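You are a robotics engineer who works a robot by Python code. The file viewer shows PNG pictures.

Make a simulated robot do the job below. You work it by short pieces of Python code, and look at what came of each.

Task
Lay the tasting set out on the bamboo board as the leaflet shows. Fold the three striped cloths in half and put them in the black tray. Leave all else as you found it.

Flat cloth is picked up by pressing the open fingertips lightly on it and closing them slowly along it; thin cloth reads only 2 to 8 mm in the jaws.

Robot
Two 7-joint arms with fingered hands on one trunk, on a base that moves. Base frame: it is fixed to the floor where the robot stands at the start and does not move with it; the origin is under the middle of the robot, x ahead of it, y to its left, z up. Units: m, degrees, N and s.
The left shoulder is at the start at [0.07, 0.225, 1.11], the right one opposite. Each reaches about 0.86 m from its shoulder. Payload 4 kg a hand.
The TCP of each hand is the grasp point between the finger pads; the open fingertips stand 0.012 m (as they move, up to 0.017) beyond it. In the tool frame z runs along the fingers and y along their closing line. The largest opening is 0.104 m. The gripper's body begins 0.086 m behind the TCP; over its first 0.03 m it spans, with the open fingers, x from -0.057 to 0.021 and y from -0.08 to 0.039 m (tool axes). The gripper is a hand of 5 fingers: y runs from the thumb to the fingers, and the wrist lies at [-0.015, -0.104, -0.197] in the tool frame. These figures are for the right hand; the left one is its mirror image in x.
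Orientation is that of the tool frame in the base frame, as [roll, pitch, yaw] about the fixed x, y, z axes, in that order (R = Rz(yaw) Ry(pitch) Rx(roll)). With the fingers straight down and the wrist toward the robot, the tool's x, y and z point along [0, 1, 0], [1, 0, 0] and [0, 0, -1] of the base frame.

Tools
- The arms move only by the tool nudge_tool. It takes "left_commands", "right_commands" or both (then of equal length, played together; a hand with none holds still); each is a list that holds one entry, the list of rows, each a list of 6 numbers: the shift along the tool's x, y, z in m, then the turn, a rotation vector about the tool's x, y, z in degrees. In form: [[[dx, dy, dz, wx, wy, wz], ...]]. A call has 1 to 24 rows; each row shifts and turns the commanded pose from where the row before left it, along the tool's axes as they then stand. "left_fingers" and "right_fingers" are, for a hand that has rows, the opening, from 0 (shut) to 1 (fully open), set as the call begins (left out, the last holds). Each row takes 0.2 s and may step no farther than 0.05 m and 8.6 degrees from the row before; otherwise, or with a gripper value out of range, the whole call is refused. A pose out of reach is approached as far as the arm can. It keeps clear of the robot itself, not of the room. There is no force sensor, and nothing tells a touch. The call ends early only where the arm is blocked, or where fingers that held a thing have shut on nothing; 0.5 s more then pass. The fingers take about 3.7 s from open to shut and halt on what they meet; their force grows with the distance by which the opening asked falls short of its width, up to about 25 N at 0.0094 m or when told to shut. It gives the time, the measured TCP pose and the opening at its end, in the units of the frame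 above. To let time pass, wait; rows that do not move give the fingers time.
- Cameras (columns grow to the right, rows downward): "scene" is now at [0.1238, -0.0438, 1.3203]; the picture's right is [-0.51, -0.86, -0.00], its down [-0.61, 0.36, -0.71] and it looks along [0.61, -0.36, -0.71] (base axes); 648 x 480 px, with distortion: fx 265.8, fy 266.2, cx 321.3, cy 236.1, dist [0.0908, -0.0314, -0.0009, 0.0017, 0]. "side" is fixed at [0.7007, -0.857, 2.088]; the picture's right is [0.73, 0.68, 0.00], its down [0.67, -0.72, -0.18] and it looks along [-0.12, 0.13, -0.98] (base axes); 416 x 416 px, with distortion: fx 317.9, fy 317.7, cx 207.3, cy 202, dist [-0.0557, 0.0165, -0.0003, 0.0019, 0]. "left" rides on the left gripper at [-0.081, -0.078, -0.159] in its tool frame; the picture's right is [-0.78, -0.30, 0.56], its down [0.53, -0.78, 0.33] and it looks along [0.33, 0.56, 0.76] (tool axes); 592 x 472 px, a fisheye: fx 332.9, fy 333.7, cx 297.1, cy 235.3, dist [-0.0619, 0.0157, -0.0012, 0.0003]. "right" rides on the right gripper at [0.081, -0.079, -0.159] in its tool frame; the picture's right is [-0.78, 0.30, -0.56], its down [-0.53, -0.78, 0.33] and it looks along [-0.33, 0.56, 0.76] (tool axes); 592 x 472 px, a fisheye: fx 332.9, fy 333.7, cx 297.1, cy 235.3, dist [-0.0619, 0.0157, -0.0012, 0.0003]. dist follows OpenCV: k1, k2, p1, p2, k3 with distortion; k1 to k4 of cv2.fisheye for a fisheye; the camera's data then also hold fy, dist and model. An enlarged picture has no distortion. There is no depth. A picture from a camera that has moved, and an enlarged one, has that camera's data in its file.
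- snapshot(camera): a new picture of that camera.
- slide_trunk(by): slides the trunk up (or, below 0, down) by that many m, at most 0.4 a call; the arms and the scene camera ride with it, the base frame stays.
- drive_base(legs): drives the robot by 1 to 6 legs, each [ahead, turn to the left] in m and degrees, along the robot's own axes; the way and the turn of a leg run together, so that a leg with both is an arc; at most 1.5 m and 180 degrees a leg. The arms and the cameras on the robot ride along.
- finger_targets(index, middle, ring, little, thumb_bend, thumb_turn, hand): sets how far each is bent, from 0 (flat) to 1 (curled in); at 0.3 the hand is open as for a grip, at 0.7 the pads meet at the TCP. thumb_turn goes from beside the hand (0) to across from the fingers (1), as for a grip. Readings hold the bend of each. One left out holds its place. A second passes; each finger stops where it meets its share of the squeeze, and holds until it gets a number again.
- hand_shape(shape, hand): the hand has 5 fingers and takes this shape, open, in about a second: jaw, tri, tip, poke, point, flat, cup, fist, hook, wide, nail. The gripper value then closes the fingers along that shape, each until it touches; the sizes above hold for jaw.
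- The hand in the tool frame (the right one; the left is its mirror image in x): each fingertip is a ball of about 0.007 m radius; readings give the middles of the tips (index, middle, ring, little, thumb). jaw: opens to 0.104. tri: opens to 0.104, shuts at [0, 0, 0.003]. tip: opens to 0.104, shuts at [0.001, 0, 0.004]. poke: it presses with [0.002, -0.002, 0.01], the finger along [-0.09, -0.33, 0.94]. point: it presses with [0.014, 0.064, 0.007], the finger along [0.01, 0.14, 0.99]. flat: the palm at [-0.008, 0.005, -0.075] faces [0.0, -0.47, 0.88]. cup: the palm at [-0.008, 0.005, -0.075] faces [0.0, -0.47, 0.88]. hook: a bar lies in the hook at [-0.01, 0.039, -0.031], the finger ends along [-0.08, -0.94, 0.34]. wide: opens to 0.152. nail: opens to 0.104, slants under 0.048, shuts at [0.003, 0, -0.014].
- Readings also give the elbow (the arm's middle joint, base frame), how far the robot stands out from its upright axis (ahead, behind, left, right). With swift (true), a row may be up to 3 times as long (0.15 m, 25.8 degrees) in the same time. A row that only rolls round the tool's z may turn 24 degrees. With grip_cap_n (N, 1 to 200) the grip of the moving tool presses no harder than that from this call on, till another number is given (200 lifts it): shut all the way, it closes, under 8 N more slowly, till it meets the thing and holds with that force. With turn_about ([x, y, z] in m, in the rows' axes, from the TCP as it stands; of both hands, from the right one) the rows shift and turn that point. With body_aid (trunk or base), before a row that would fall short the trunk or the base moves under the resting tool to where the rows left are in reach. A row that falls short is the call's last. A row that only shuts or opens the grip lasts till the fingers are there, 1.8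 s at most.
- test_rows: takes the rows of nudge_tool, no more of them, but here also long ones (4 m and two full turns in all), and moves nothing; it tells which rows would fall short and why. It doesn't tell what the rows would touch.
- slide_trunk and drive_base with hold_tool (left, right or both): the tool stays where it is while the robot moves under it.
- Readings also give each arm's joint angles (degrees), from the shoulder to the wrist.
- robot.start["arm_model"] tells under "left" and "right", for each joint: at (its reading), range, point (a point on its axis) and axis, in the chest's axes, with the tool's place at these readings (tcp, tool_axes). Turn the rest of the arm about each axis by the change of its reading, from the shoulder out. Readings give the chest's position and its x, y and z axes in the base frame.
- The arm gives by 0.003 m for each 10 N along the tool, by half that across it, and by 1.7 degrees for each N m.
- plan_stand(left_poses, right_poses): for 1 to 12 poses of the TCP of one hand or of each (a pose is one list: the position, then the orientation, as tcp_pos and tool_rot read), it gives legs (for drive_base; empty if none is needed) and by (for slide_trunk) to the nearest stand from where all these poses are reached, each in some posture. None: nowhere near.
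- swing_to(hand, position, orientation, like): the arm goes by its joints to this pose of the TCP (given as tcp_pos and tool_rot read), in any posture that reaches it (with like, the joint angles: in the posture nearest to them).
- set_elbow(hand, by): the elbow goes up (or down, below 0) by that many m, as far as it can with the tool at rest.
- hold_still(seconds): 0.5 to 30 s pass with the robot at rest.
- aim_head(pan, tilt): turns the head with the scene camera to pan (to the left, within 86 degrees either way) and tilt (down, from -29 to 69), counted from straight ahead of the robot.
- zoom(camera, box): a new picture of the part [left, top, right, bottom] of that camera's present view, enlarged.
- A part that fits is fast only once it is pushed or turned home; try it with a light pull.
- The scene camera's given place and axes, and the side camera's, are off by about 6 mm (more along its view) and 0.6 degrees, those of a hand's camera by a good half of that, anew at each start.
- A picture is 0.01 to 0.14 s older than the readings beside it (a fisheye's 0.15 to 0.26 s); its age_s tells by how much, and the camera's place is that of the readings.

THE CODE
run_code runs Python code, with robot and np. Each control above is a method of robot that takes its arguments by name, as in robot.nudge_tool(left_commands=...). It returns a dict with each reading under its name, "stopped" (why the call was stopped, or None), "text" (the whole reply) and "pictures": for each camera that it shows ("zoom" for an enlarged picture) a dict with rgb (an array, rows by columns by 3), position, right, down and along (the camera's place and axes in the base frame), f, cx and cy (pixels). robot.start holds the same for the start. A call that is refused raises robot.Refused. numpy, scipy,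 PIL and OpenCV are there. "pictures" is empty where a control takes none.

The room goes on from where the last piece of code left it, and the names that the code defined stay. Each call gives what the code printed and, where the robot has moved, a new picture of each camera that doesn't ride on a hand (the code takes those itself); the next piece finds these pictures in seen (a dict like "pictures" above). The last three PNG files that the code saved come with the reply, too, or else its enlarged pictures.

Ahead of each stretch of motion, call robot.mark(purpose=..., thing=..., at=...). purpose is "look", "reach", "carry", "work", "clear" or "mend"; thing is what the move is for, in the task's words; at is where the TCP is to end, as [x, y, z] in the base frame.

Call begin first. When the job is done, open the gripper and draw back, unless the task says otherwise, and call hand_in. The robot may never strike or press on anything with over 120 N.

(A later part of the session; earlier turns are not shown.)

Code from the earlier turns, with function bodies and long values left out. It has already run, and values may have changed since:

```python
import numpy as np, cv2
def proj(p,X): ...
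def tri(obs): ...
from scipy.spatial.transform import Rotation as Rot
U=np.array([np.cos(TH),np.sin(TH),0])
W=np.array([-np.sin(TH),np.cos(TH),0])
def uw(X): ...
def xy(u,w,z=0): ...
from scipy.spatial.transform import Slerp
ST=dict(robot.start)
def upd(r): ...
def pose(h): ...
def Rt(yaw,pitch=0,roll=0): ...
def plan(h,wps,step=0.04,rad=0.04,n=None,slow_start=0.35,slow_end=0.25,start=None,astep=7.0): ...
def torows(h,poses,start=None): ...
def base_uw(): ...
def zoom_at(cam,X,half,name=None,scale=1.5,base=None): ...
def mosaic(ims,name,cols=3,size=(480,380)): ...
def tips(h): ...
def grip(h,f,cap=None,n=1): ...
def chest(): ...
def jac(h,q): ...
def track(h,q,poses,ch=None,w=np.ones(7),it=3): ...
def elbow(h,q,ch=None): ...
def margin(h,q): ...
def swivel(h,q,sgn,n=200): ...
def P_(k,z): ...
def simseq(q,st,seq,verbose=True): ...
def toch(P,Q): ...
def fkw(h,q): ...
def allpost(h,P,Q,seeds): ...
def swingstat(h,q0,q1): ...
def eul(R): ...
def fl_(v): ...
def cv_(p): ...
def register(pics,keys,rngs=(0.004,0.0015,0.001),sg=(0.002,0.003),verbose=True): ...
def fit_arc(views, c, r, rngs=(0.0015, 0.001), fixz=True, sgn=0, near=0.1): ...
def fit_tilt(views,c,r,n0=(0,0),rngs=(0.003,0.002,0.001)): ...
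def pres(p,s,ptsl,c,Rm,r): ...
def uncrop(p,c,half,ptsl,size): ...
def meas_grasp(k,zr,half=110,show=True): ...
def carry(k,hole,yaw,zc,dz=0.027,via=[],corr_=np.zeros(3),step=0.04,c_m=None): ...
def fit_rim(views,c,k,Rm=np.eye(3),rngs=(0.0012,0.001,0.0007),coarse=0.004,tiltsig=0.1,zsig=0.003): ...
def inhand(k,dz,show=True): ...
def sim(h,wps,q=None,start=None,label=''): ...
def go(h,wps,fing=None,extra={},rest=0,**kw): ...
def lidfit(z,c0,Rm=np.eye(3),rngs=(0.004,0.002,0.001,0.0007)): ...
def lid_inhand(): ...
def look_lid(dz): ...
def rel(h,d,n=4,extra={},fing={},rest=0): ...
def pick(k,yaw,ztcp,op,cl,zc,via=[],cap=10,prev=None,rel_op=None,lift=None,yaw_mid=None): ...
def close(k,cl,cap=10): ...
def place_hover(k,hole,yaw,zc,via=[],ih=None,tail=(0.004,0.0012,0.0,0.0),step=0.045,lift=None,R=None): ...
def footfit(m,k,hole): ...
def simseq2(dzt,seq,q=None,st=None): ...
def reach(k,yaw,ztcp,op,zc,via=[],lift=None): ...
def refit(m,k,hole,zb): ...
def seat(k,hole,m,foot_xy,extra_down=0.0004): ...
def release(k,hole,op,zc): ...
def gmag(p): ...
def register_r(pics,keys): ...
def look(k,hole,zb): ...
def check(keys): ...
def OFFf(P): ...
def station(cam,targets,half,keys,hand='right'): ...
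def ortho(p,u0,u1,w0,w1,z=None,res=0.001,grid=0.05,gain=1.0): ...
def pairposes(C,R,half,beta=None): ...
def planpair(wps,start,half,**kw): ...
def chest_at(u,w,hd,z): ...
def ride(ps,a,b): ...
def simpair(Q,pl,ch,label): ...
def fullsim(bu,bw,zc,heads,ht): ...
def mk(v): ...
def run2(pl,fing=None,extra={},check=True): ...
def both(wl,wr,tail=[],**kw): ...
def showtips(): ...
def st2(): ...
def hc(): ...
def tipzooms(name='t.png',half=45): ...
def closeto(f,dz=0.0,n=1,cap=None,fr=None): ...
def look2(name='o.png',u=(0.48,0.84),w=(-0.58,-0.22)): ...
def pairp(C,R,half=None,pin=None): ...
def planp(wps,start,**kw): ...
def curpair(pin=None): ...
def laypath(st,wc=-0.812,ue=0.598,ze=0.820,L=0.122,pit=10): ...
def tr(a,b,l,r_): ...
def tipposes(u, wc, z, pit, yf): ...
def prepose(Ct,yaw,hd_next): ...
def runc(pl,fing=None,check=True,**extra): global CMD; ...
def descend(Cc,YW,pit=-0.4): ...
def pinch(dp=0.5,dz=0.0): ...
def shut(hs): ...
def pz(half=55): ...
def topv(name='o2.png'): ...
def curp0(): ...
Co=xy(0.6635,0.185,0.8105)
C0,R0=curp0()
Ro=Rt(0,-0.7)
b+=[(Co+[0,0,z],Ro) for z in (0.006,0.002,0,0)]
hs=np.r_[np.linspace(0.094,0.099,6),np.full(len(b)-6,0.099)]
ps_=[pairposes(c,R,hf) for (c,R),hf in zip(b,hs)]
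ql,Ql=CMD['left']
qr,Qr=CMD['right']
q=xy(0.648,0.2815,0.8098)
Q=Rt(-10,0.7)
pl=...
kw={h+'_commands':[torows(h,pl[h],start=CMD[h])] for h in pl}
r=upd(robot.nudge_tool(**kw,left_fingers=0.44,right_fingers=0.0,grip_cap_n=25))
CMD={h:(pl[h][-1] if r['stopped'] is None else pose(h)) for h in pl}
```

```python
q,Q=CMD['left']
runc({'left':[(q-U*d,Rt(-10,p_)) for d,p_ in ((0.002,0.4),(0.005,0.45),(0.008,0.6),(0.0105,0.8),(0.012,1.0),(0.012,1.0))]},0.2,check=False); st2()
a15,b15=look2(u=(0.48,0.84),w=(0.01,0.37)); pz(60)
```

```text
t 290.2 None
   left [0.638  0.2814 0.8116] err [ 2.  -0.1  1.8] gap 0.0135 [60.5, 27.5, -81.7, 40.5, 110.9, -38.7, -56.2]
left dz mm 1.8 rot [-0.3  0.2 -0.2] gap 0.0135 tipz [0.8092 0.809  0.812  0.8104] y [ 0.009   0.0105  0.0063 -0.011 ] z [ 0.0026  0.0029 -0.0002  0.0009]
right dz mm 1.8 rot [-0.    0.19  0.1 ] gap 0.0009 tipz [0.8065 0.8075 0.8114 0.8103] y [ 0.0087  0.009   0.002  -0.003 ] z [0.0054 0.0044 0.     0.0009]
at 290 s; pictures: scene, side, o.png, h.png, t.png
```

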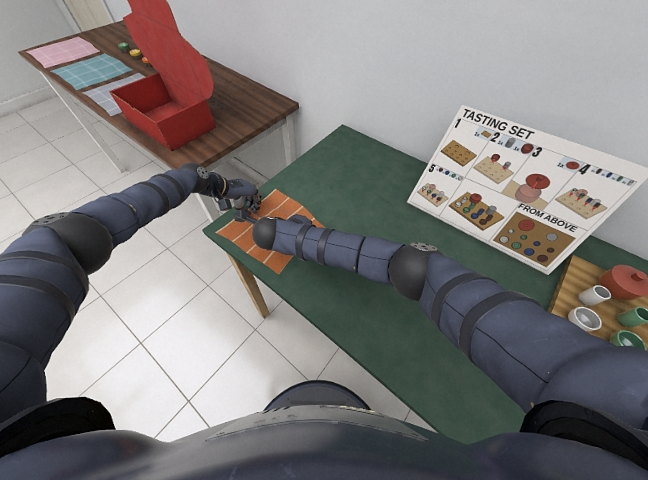

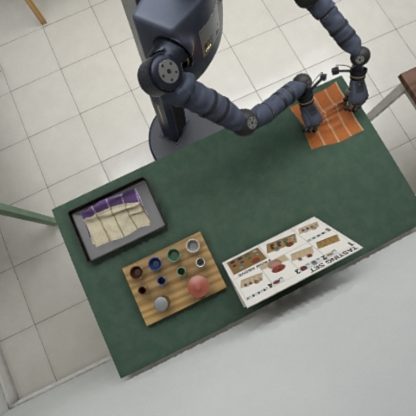

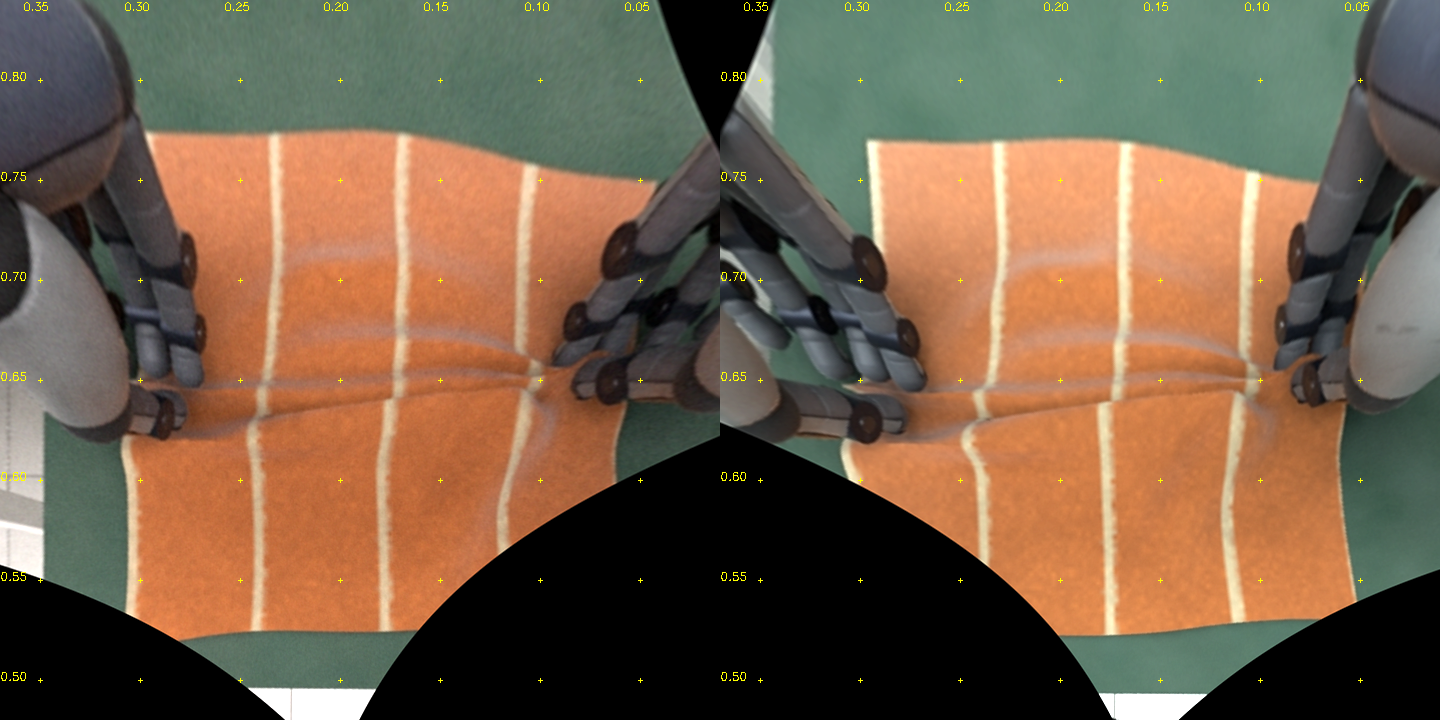

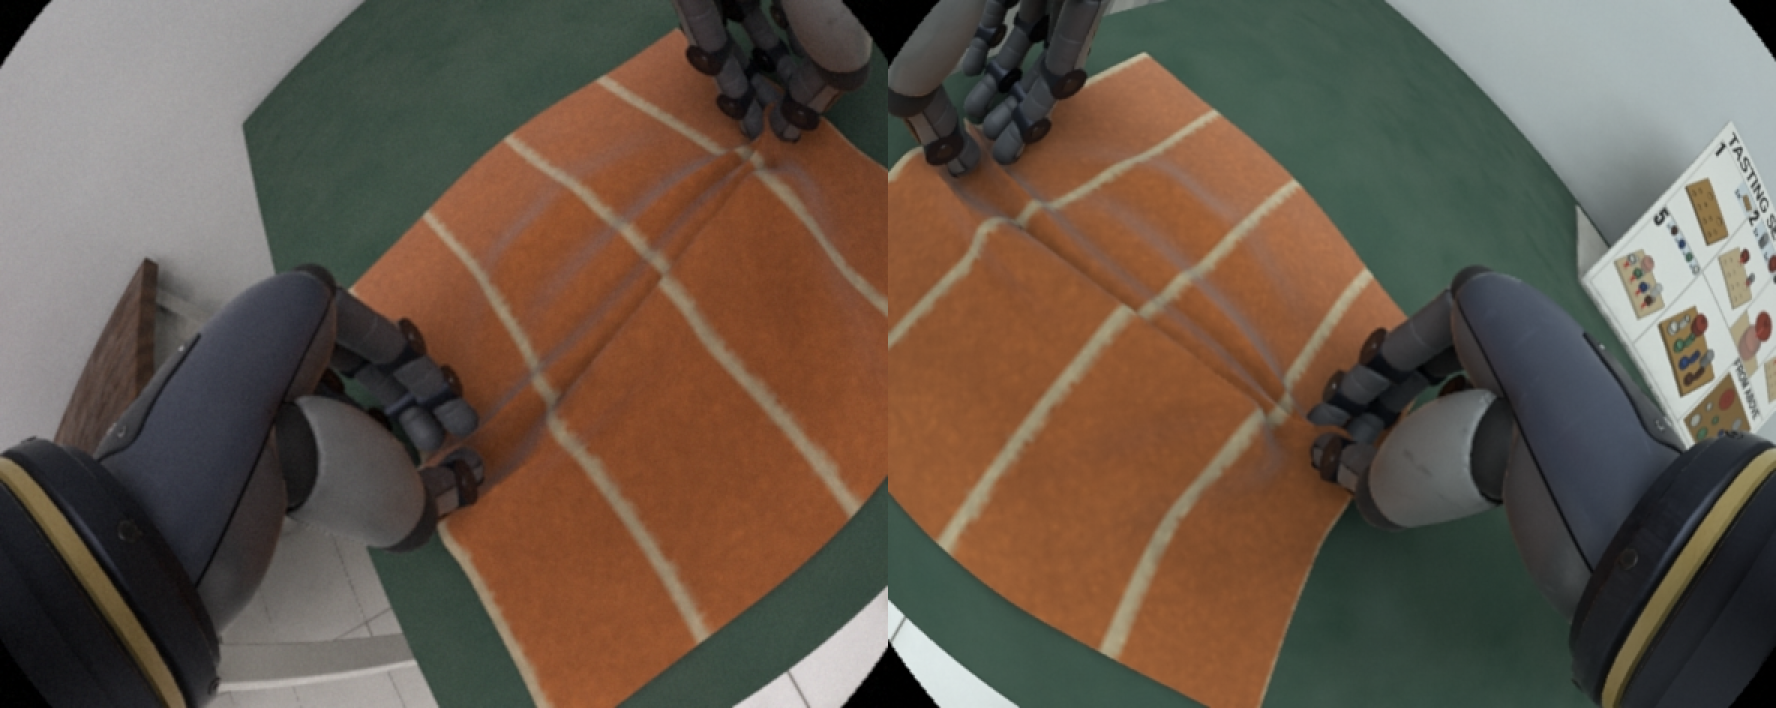

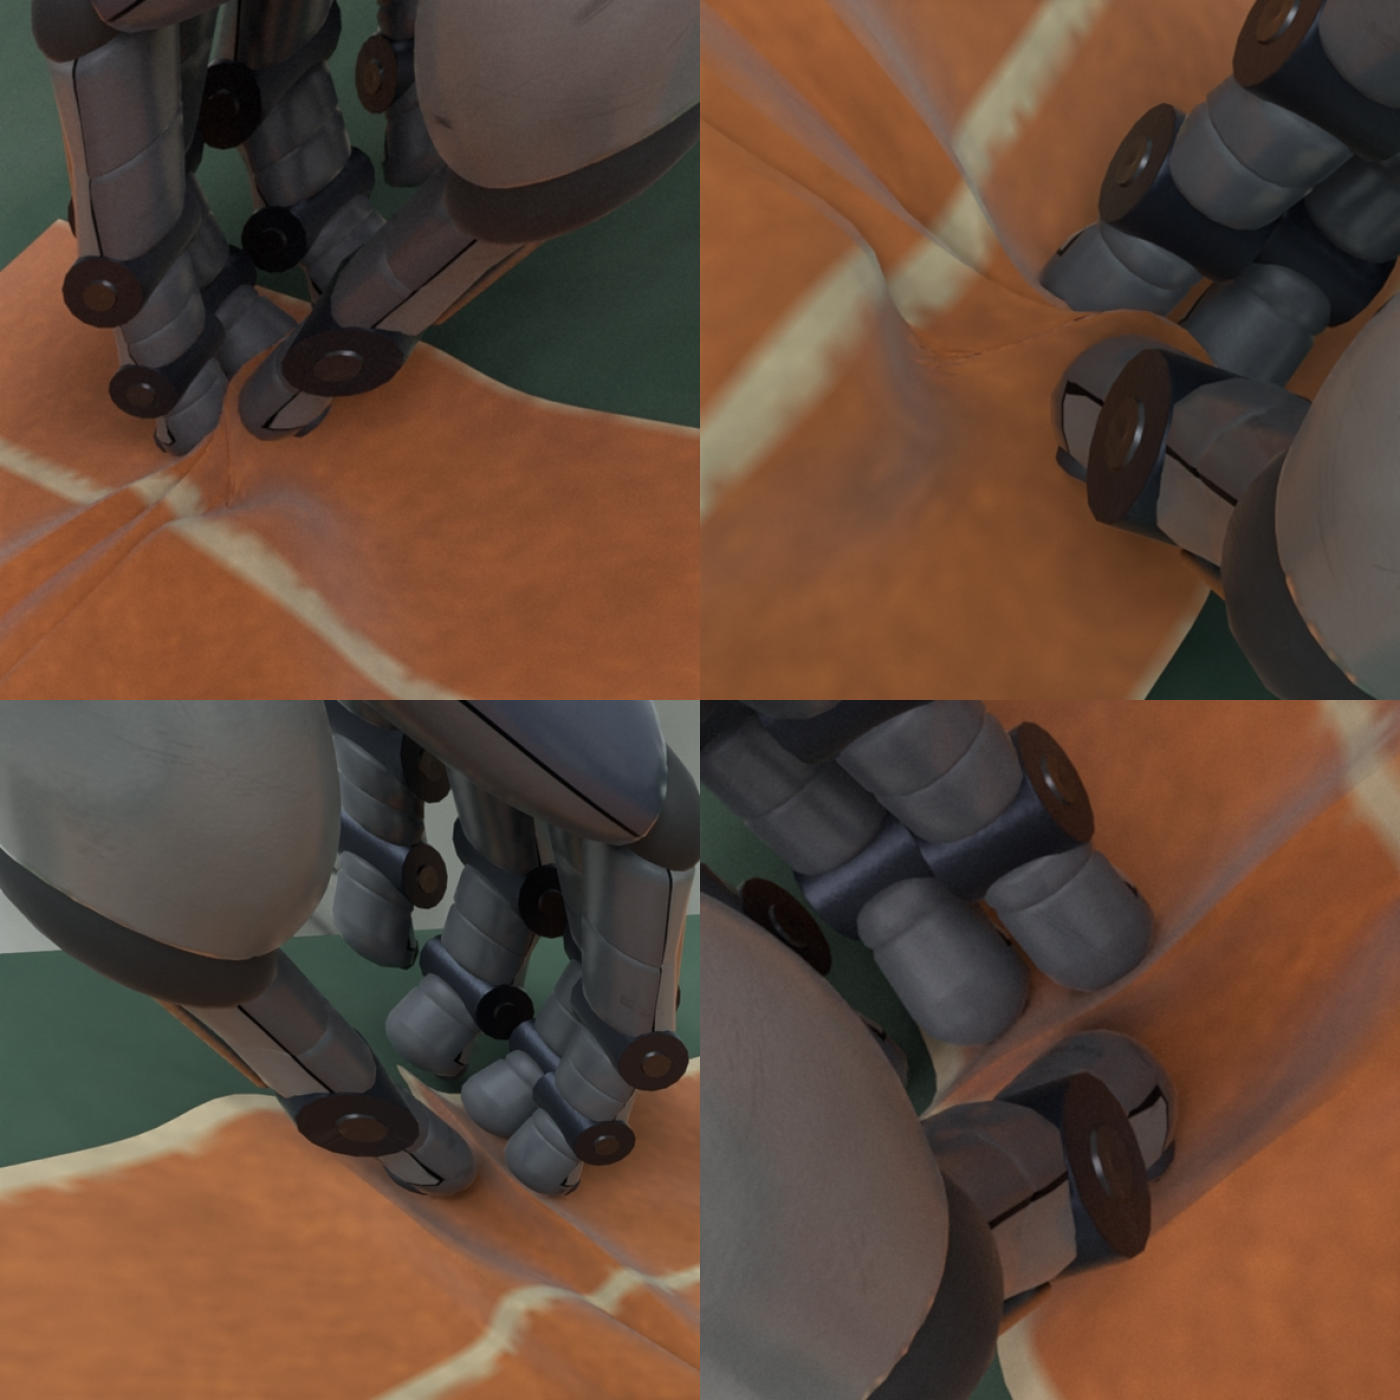

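```python
print('crest at stripe',*tr(a15,b15,(537,366),(147,205)))
P=pose('left')[0]
zr=zoom_at('right',P-OFFf(P)+[0,0,-0.004],30,'z.png',1.2); zl=zoom_at('left',P-OFFf(P)+[0,0,-0.004],40,'z2.png',1.2)
d=zoom_at('side',P-OFFf(P),14,'z3.png',1.2)
print(zr['rgb'].shape,[uw(t).round(4) for t in tips('left')])
for z in (zr,zl): print(proj(cv_(z),tips('left')-OFFf(P)).round(0)*1.2)
```

```text
crest at stripe [0.6348 0.2328 0.8137] 0.0027
(592, 592, 3) [array([0.646 , 0.2744, 0.8092]), array([0.6504, 0.2912, 0.809 ]), array([0.649 , 0.3082, 0.812 ]), array([0.6548, 0.3219, 0.8235]), array([0.6271, 0.2828, 0.8104])]
[[553.2 418.8]
 [451.2 290.4]
 [280.8 138. ]
 [184.8 -93.6]
 [291.6 396. ]]
[[ 364.8  206.4]
 [ 188.4  298.8]
 [  18.   439.2]
 [-224.4  460.8]
 [ 381.6  476.4]]
at 290 s; pictures: z.png, z2.png, z3.png
```

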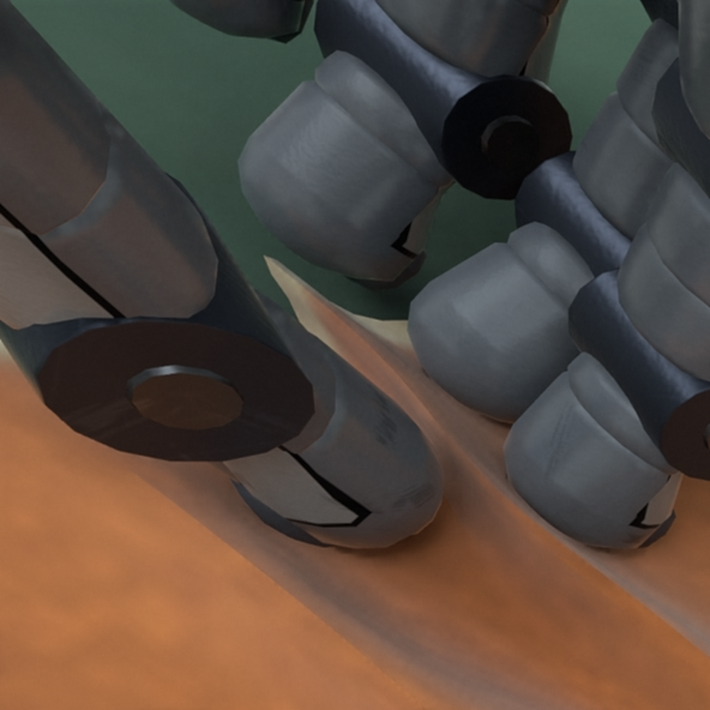

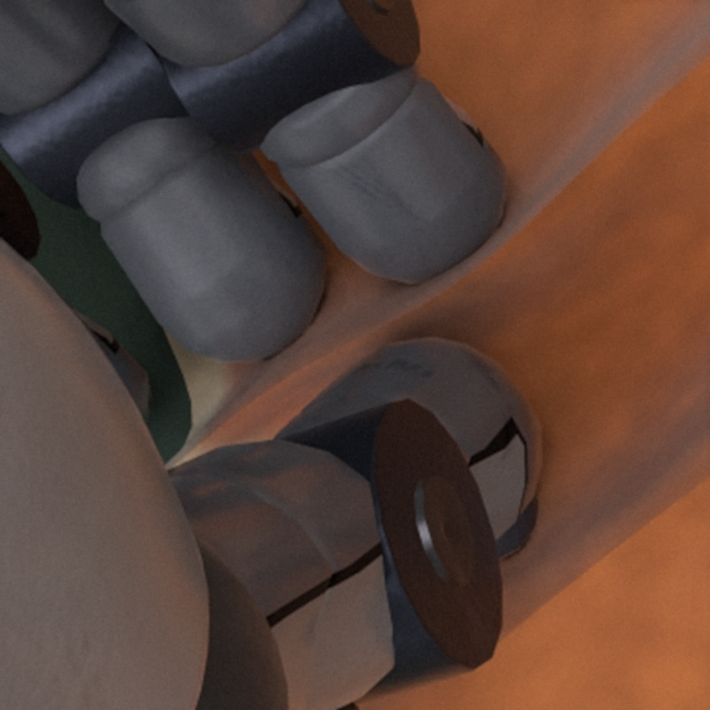

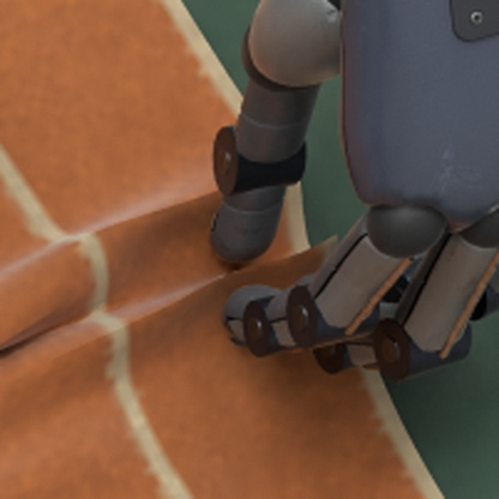

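```python
o=tri([(cv_(zr),266/1.2,256/1.2),(cv_(zl),168/1.2,468/1.2)]); print(uw(o[0]+OFFf(o[0])).round(4),o[1])
# index tip centre seen in both, as a check of the local offset
o=tri([(cv_(zr),580/1.2,478/1.2),(cv_(zl),425/1.2,200/1.2)]); print('index',uw(o[0]+OFFf(o[0])).round(4),o[1],uw(tips('left')[0]).round(4))
# crest points along the ridge: rays of the right camera against the vertical plane of the crest seen by the left
for pl_px in ((260,400),(340,335),(430,292),(520,222)):
    best=None
    for t in np.linspace(0,1,200):
        pts=np.array([(266,256),(340,315),(420,395),(505,490),(600,565),(700,650)],float); s_=t*(len(pts)-1); i=min(int(s_),len(pts)-2); px=pts[i]+(pts[i+1]-pts[i])*(s_-i)
        o=tri([(cv_(zr),*(px/1.2)),(cv_(zl),pl_px[0]/1.2,pl_px[1]/1.2)])
        if best is None or o[1][0]<best[1][0]: best=o
    print(uw(best[0]+OFFf(best[0])).round(4),best[1])
```

```text
[0.6389 0.2982 0.8098] [0.0006, 0.0006]
index [0.6469 0.2725 0.8025] [0.0002, 0.0002] [0.646  0.2744 0.8092]
[0.6341 0.2854 0.8171] [0.0002, 0.0002]
[0.6246 0.2708 0.8327] [0.0002, 0.0002]
[0.6295 0.2685 0.8216] [0.0, 0.0]
[0.6196 0.255  0.8379] [0.0, 0.0]
at 290 s; pictures: none, as the robot has not moved
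```

```python
q,Q=CMD['left']
runc({'left':[(q+[0,0,-0.0012]-U*0.002,Rt(-10,4.0))]*2},check=False); st2()
shut(['left'])
a15,b15=look2(u=(0.48,0.84),w=(0.01,0.37))
P=pose('left')[0]
ims=[zoom_at('right',P-OFFf(P)+[0,0,-0.004],30,None,1)['rgb'],zoom_at('left',P-OFFf(P)+[0,0,-0.004],40,None,1)['rgb'],zoom_at('side',P-OFFf(P),14,None,1)['rgb']]
mosaic(ims,'t.png',3,(592,592)); print(np.array(ST['left_fingertips']))
```

```text
t 291.0 None
   left [0.636  0.2816 0.8119] err [2.  0.1 3.3] gap 0.0108 [58.7, 29.1, -79.2, 42.2, 112.6, -37.3, -59.2]
left dz mm 3.3 rot [-0.1   0.12 -0.3 ] gap 0.0108 tipz [0.8092 0.8089 0.8126 0.8089] y [ 0.0104  0.0111  0.0043 -0.0106] z [ 0.0034  0.0038 -0.0003  0.0022]
right dz mm 1.7 rot [-0.    0.09  0.2 ] gap 0.0009 tipz [0.8064 0.8074 0.8114 0.8102] y [ 0.0087  0.009   0.002  -0.003 ] z [0.0054 0.0044 0.     0.0009]
292.1 None
left dz mm 2.5 rot [-0.1   0.03 -0.41] gap 0.0024 tipz [0.8077 0.809  0.8103 0.8109] y [ 0.004   0.0041  0.002  -0.0021] z [0.0037 0.0024 0.0009 0.0001]
right dz mm 1.7 rot [-0.    0.09  0.1 ] gap 0.0009 tipz [0.8064 0.8074 0.8114 0.8102] y [ 0.0087  0.009   0.002  -0.003 ] z [0.0054 0.0044 0.     0.0009]
[[-0.0128  0.004   0.0037]
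 [ 0.0107  0.0041  0.0024]
 [ 0.0287  0.002   0.0009]
 [ 0.0435  0.0046 -0.0119]
 [-0.0025 -0.0021  0.0001]]
at 292 s; pictures: scene, side, o.png, h.png, t.png
```

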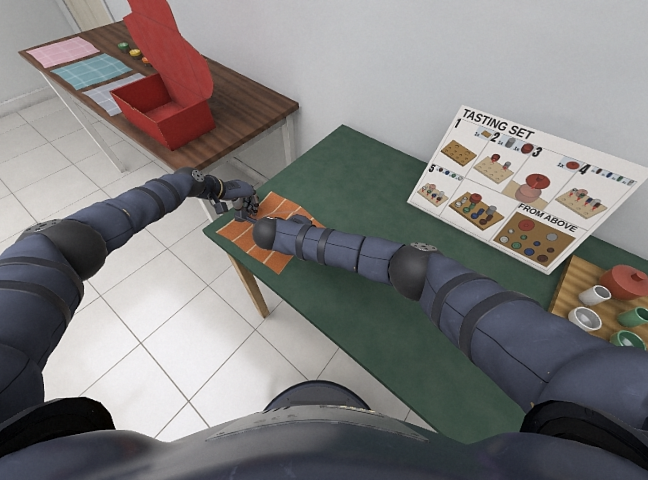

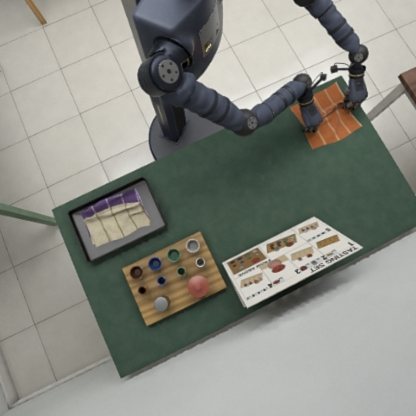

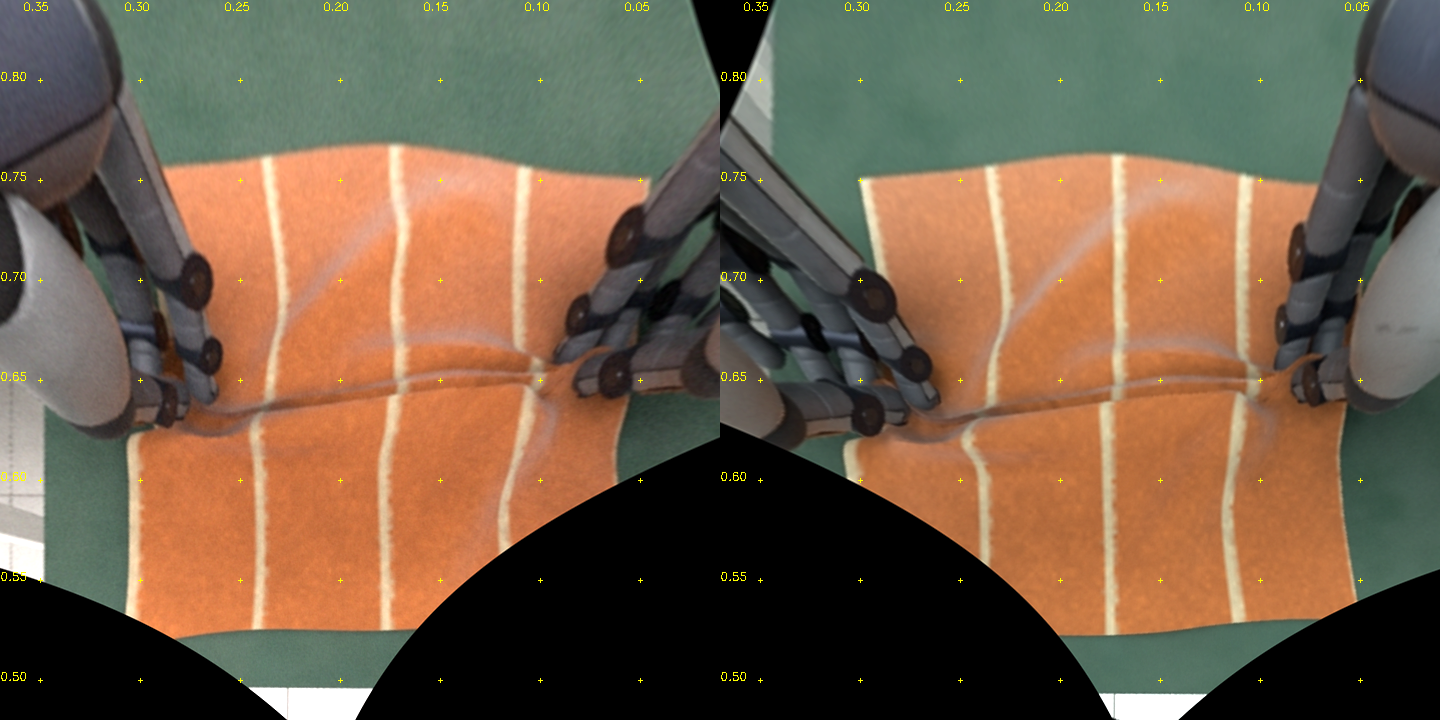

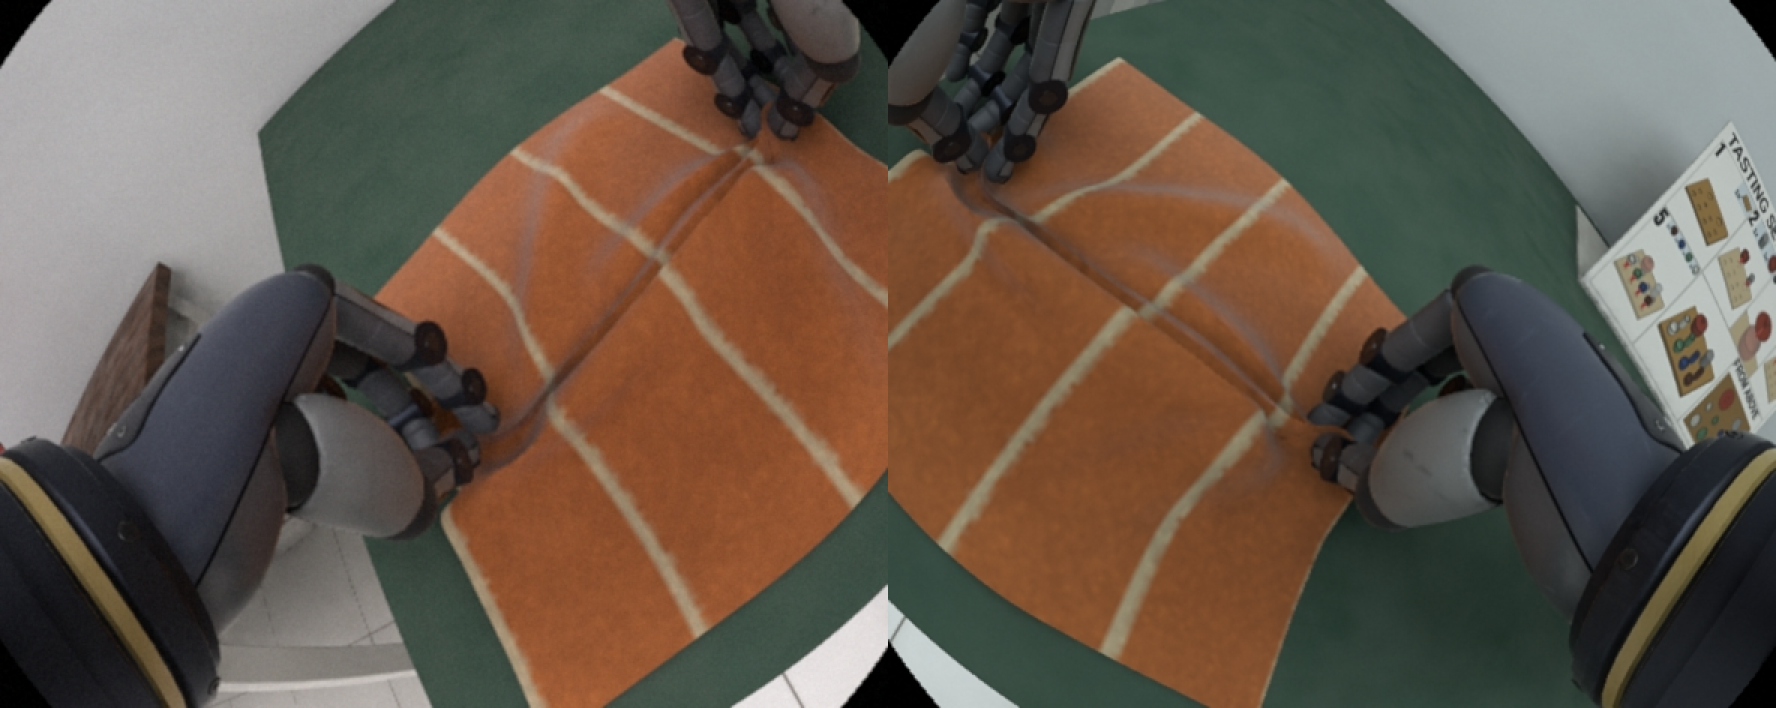

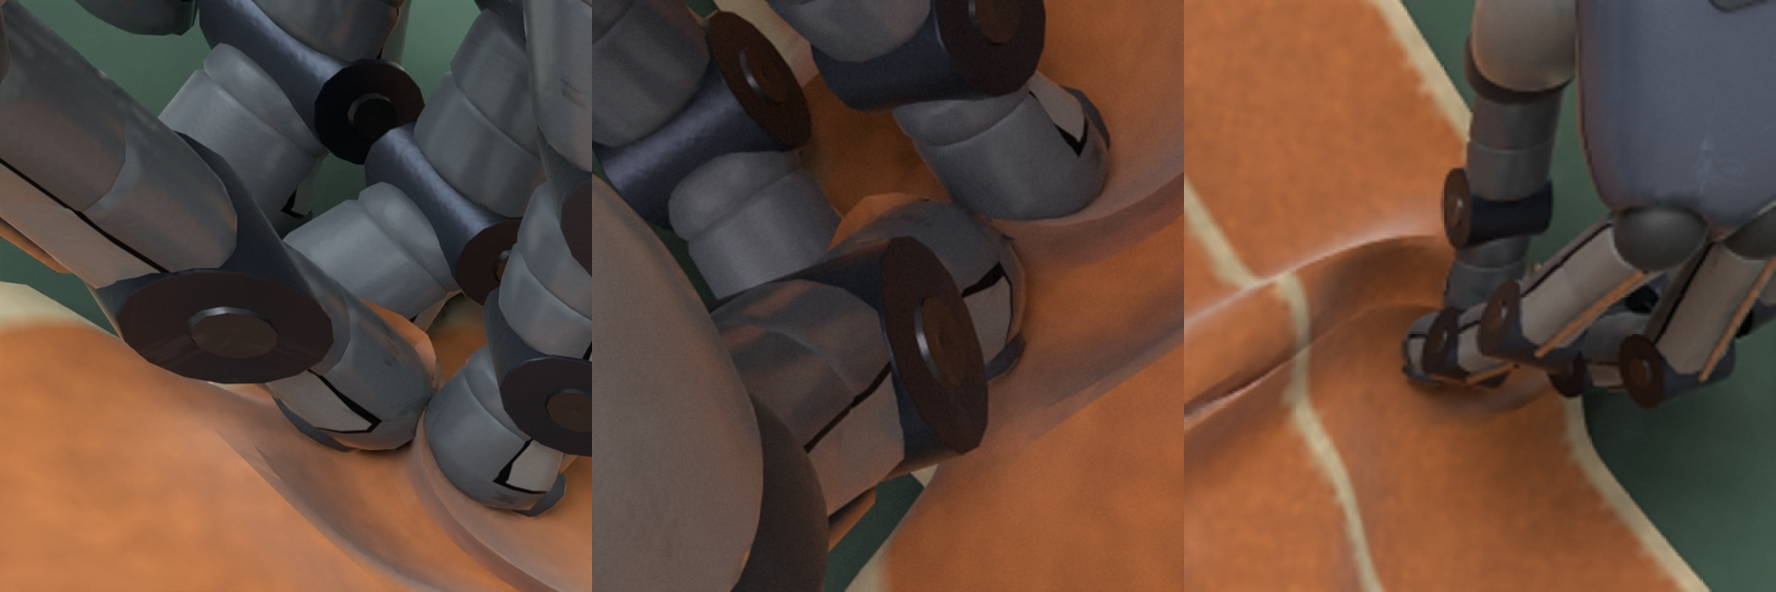

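```python
PIN={h:np.array([0,(np.mean(np.array(ST[h+'_fingertips'])[:2,1])+ST[h+'_fingertips'][4][1])/2,0]) for h in ('left','right')}
HALF=0.095
C1=xy(0.642,0.184,0.865); tg=pairp(C1,Rt(1.5,4))
robot.mark(purpose='work',thing='orange striped cloth',at=[float(x) for x in C1])
fr=(0.08,0.22,0.42,0.63,0.82,0.94,1,1); pl={}
for h in tg:
    q0,Q0=CMD[h]; q1,Q1=tg[h]; sl=Slerp([0,1],Rot.from_matrix([Q0,Q1]))
    pl[h]=[(q0+(q1-q0)*f,sl(f).as_matrix()) for f in fr]
runc(pl); st2()
a15,b15=look2(u=(0.48,0.84),w=(0.01,0.37))
zoom_at('side',xy(0.65,0.185,0.8),45,'z.png',1.2);
```

```text
t 294.3 None
   left [0.6388 0.2795 0.8637] err [ 0.2  0.3 -1.2] gap 0.0 [64.9, 35.3, -85.4, 55.2, 107.4, -35.8, -44.7]
   right [0.6421 0.0888 0.8641] err [ 0.4  0.3 -0.7] gap 0.0006 [56.8, -4.5, -86.6, 68.2, 17.2, -92.6, 102.3]
left dz mm -1.2 rot [ 0.14 -0.21  0.2 ] gap 0.0 tipz [0.8594 0.8611 0.8627 0.8636] y [ 0.0064  0.0026 -0.0001 -0.0012] z [0.0047 0.0029 0.0012 0.    ]
right dz mm -0.7 rot [ 0.14 -0.13  0.36] gap 0.0006 tipz [0.8592 0.8607 0.8646 0.863 ] y [ 0.0087  0.0078  0.002  -0.003 ] z [0.0054 0.0041 0.     0.0009]
at 294 s; pictures: scene, side, o.png, h.png, z.png
```

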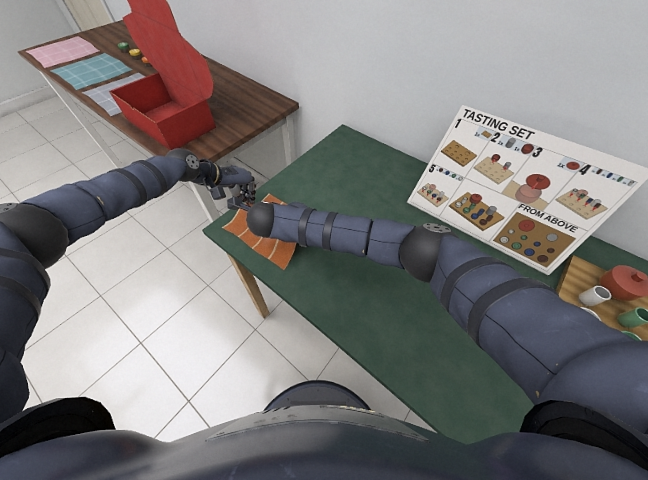

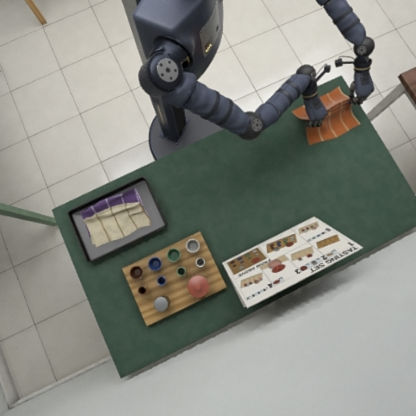

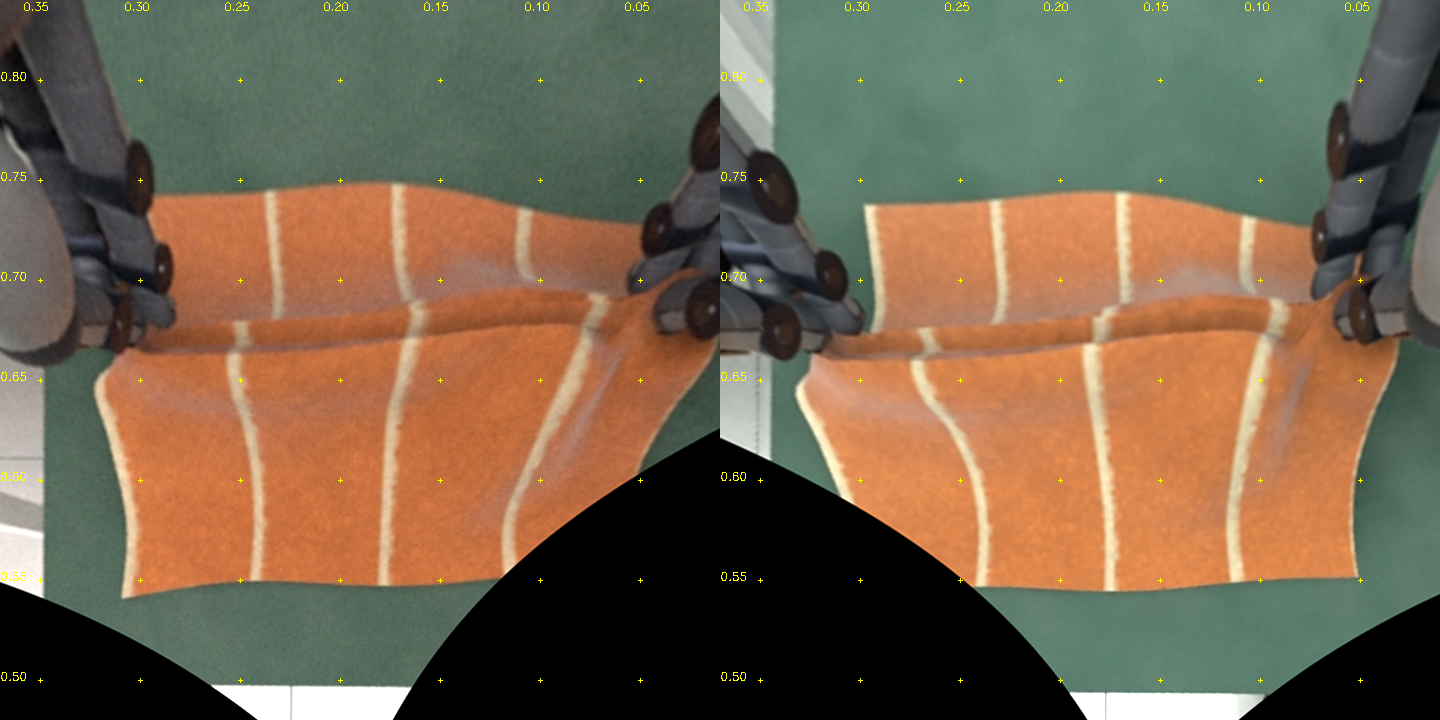

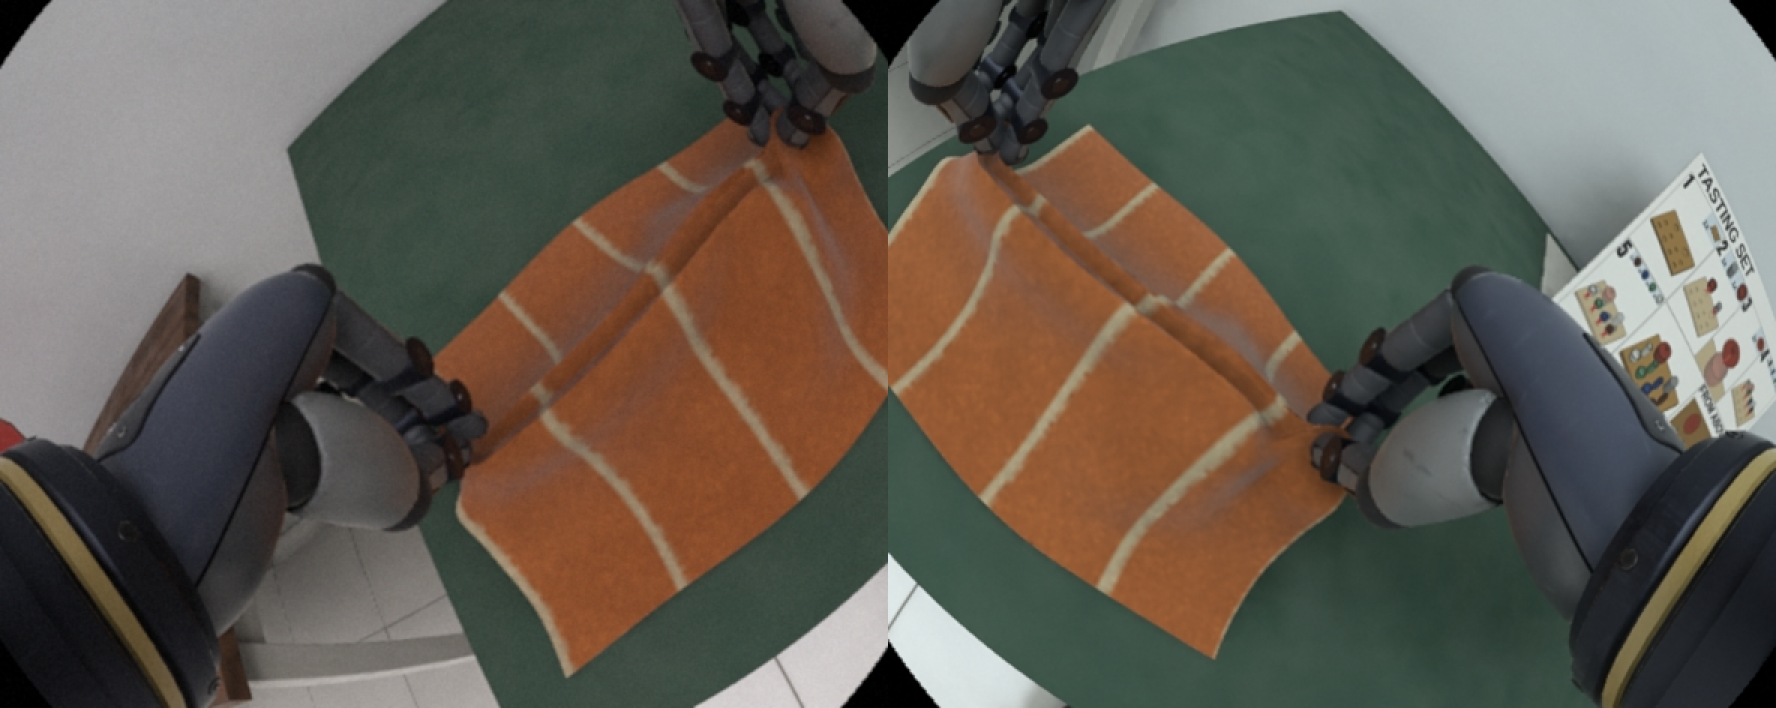

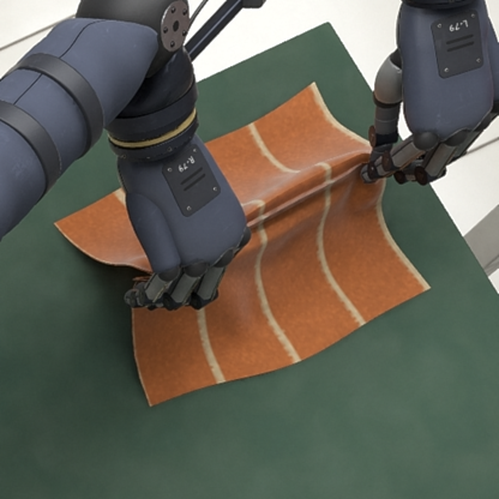

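```python
P=pose('left')[0]
ims=[zoom_at('right',P-OFFf(P)+[0,0,-0.008],40,None,1)['rgb'],zoom_at('left',P-OFFf(P)+[0,0,-0.004],50,None,1)['rgb'],zoom_at('side',P-OFFf(P),16,None,1)['rgb']]
mosaic(ims,'t.png',3,(592,592)); print(np.array(ST['left_fingertips']))
print('crestL',*tr(a15,b15,(538,388),(152,200))); print('crestR',*tr(a15,b15,(752,163),(393,400)))
```

```text
[[-0.0071  0.0064  0.0047]
 [ 0.0116  0.0026  0.0029]
 [ 0.0279 -0.0001  0.0012]
 [ 0.0428  0.0021 -0.012 ]
 [ 0.0023 -0.0012  0.    ]]
crestL [0.6398 0.2382 0.8519] 0.0009
crestR [0.6487 0.1058 0.8551] 0.0003
at 294 s; pictures: t.png
```

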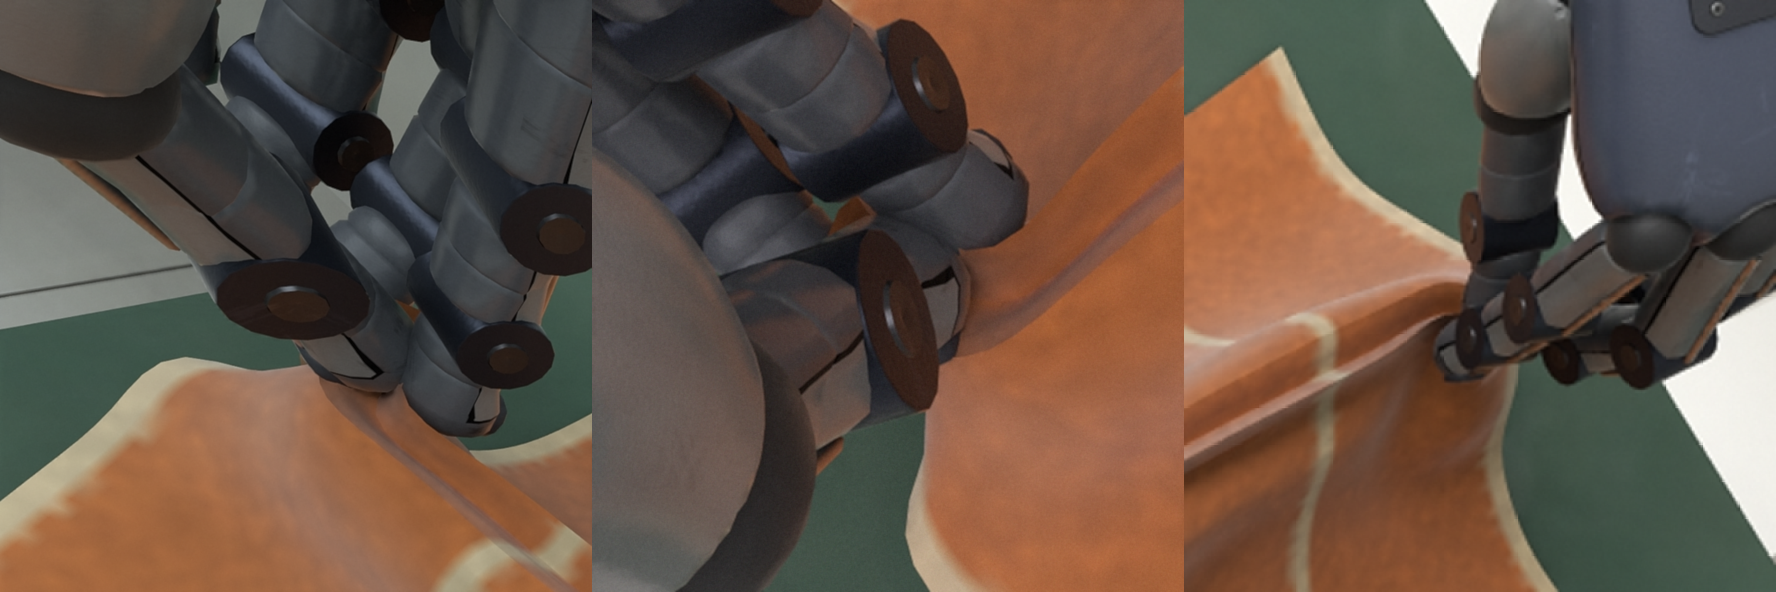

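```python
st=(C1,Rt(1.5,4)); HALF=0.0935
bu,bw,hd=base_uw(); bb=np.radians(hd+8); Cl=xy(bu+0.53*np.cos(bb),bw+0.53*np.sin(bb),0.995); Rl=Rt(hd-25,8)
print(uw(Cl))
pl=planp([(C1+[0,0,0.10],Rt(2,6)),(Cl,Rl)],st,step=0.025,astep=4,rad=0.035)
for h in pl: pl[h]+=[pl[h][-1]]
Q={h:np.array(ST[h+'_joint angles']) for h in pl}; simpair(Q,pl,chest(),'lift'); print(len(pl['left']))
robot.mark(purpose='work',thing='orange striped cloth',at=[float(x) for x in Cl])
runc(pl); st2()
a16,b16=hc(); mosaic([a16['rgb'],b16['rgb']],'h.png',2,(888,708))
```

```text
[0.6102 0.0742 0.995 ]
lift l err 0.0001 [ 80.  55. -97. 109.  54. -38.  35.] el [0.16 0.24 1.24] margin j4 35
lift r err 0.0000 [  64.   15.  -84.  114.   21. -111.   97.] el [ 0.71 -0.32  1.14] margin j6 4
12
t 296.8 None
   left [0.5872 0.1657 0.9936] err [-0.1  0.7 -1.3] gap 0.0 [78.5, 54.8, -94.5, 108.9, 53.9, -39.0, 33.9]
   right [ 0.6296 -0.0174  0.9945] err [-0.   0.5 -0.1] gap 0.0006 [69.8, 15.4, -90.2, 113.3, 26.9, -108.7, 103.6]
left dz mm -1.3 rot [-0.12  0.13 -0.09] gap 0.0 tipz [0.9897 0.9914 0.9931 0.9935] y [ 0.0064  0.0026 -0.0001 -0.0012] z [0.0047 0.0029 0.0012 0.    ]
right dz mm -0.1 rot [-0.22 -0.23  0.07] gap 0.0006 tipz [0.9902 0.9918 0.9955 0.9932] y [ 0.0087  0.0078  0.002  -0.003 ] z [0.0054 0.0041 0.     0.0009]
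at 297 s; pictures: scene, side, h.png
```

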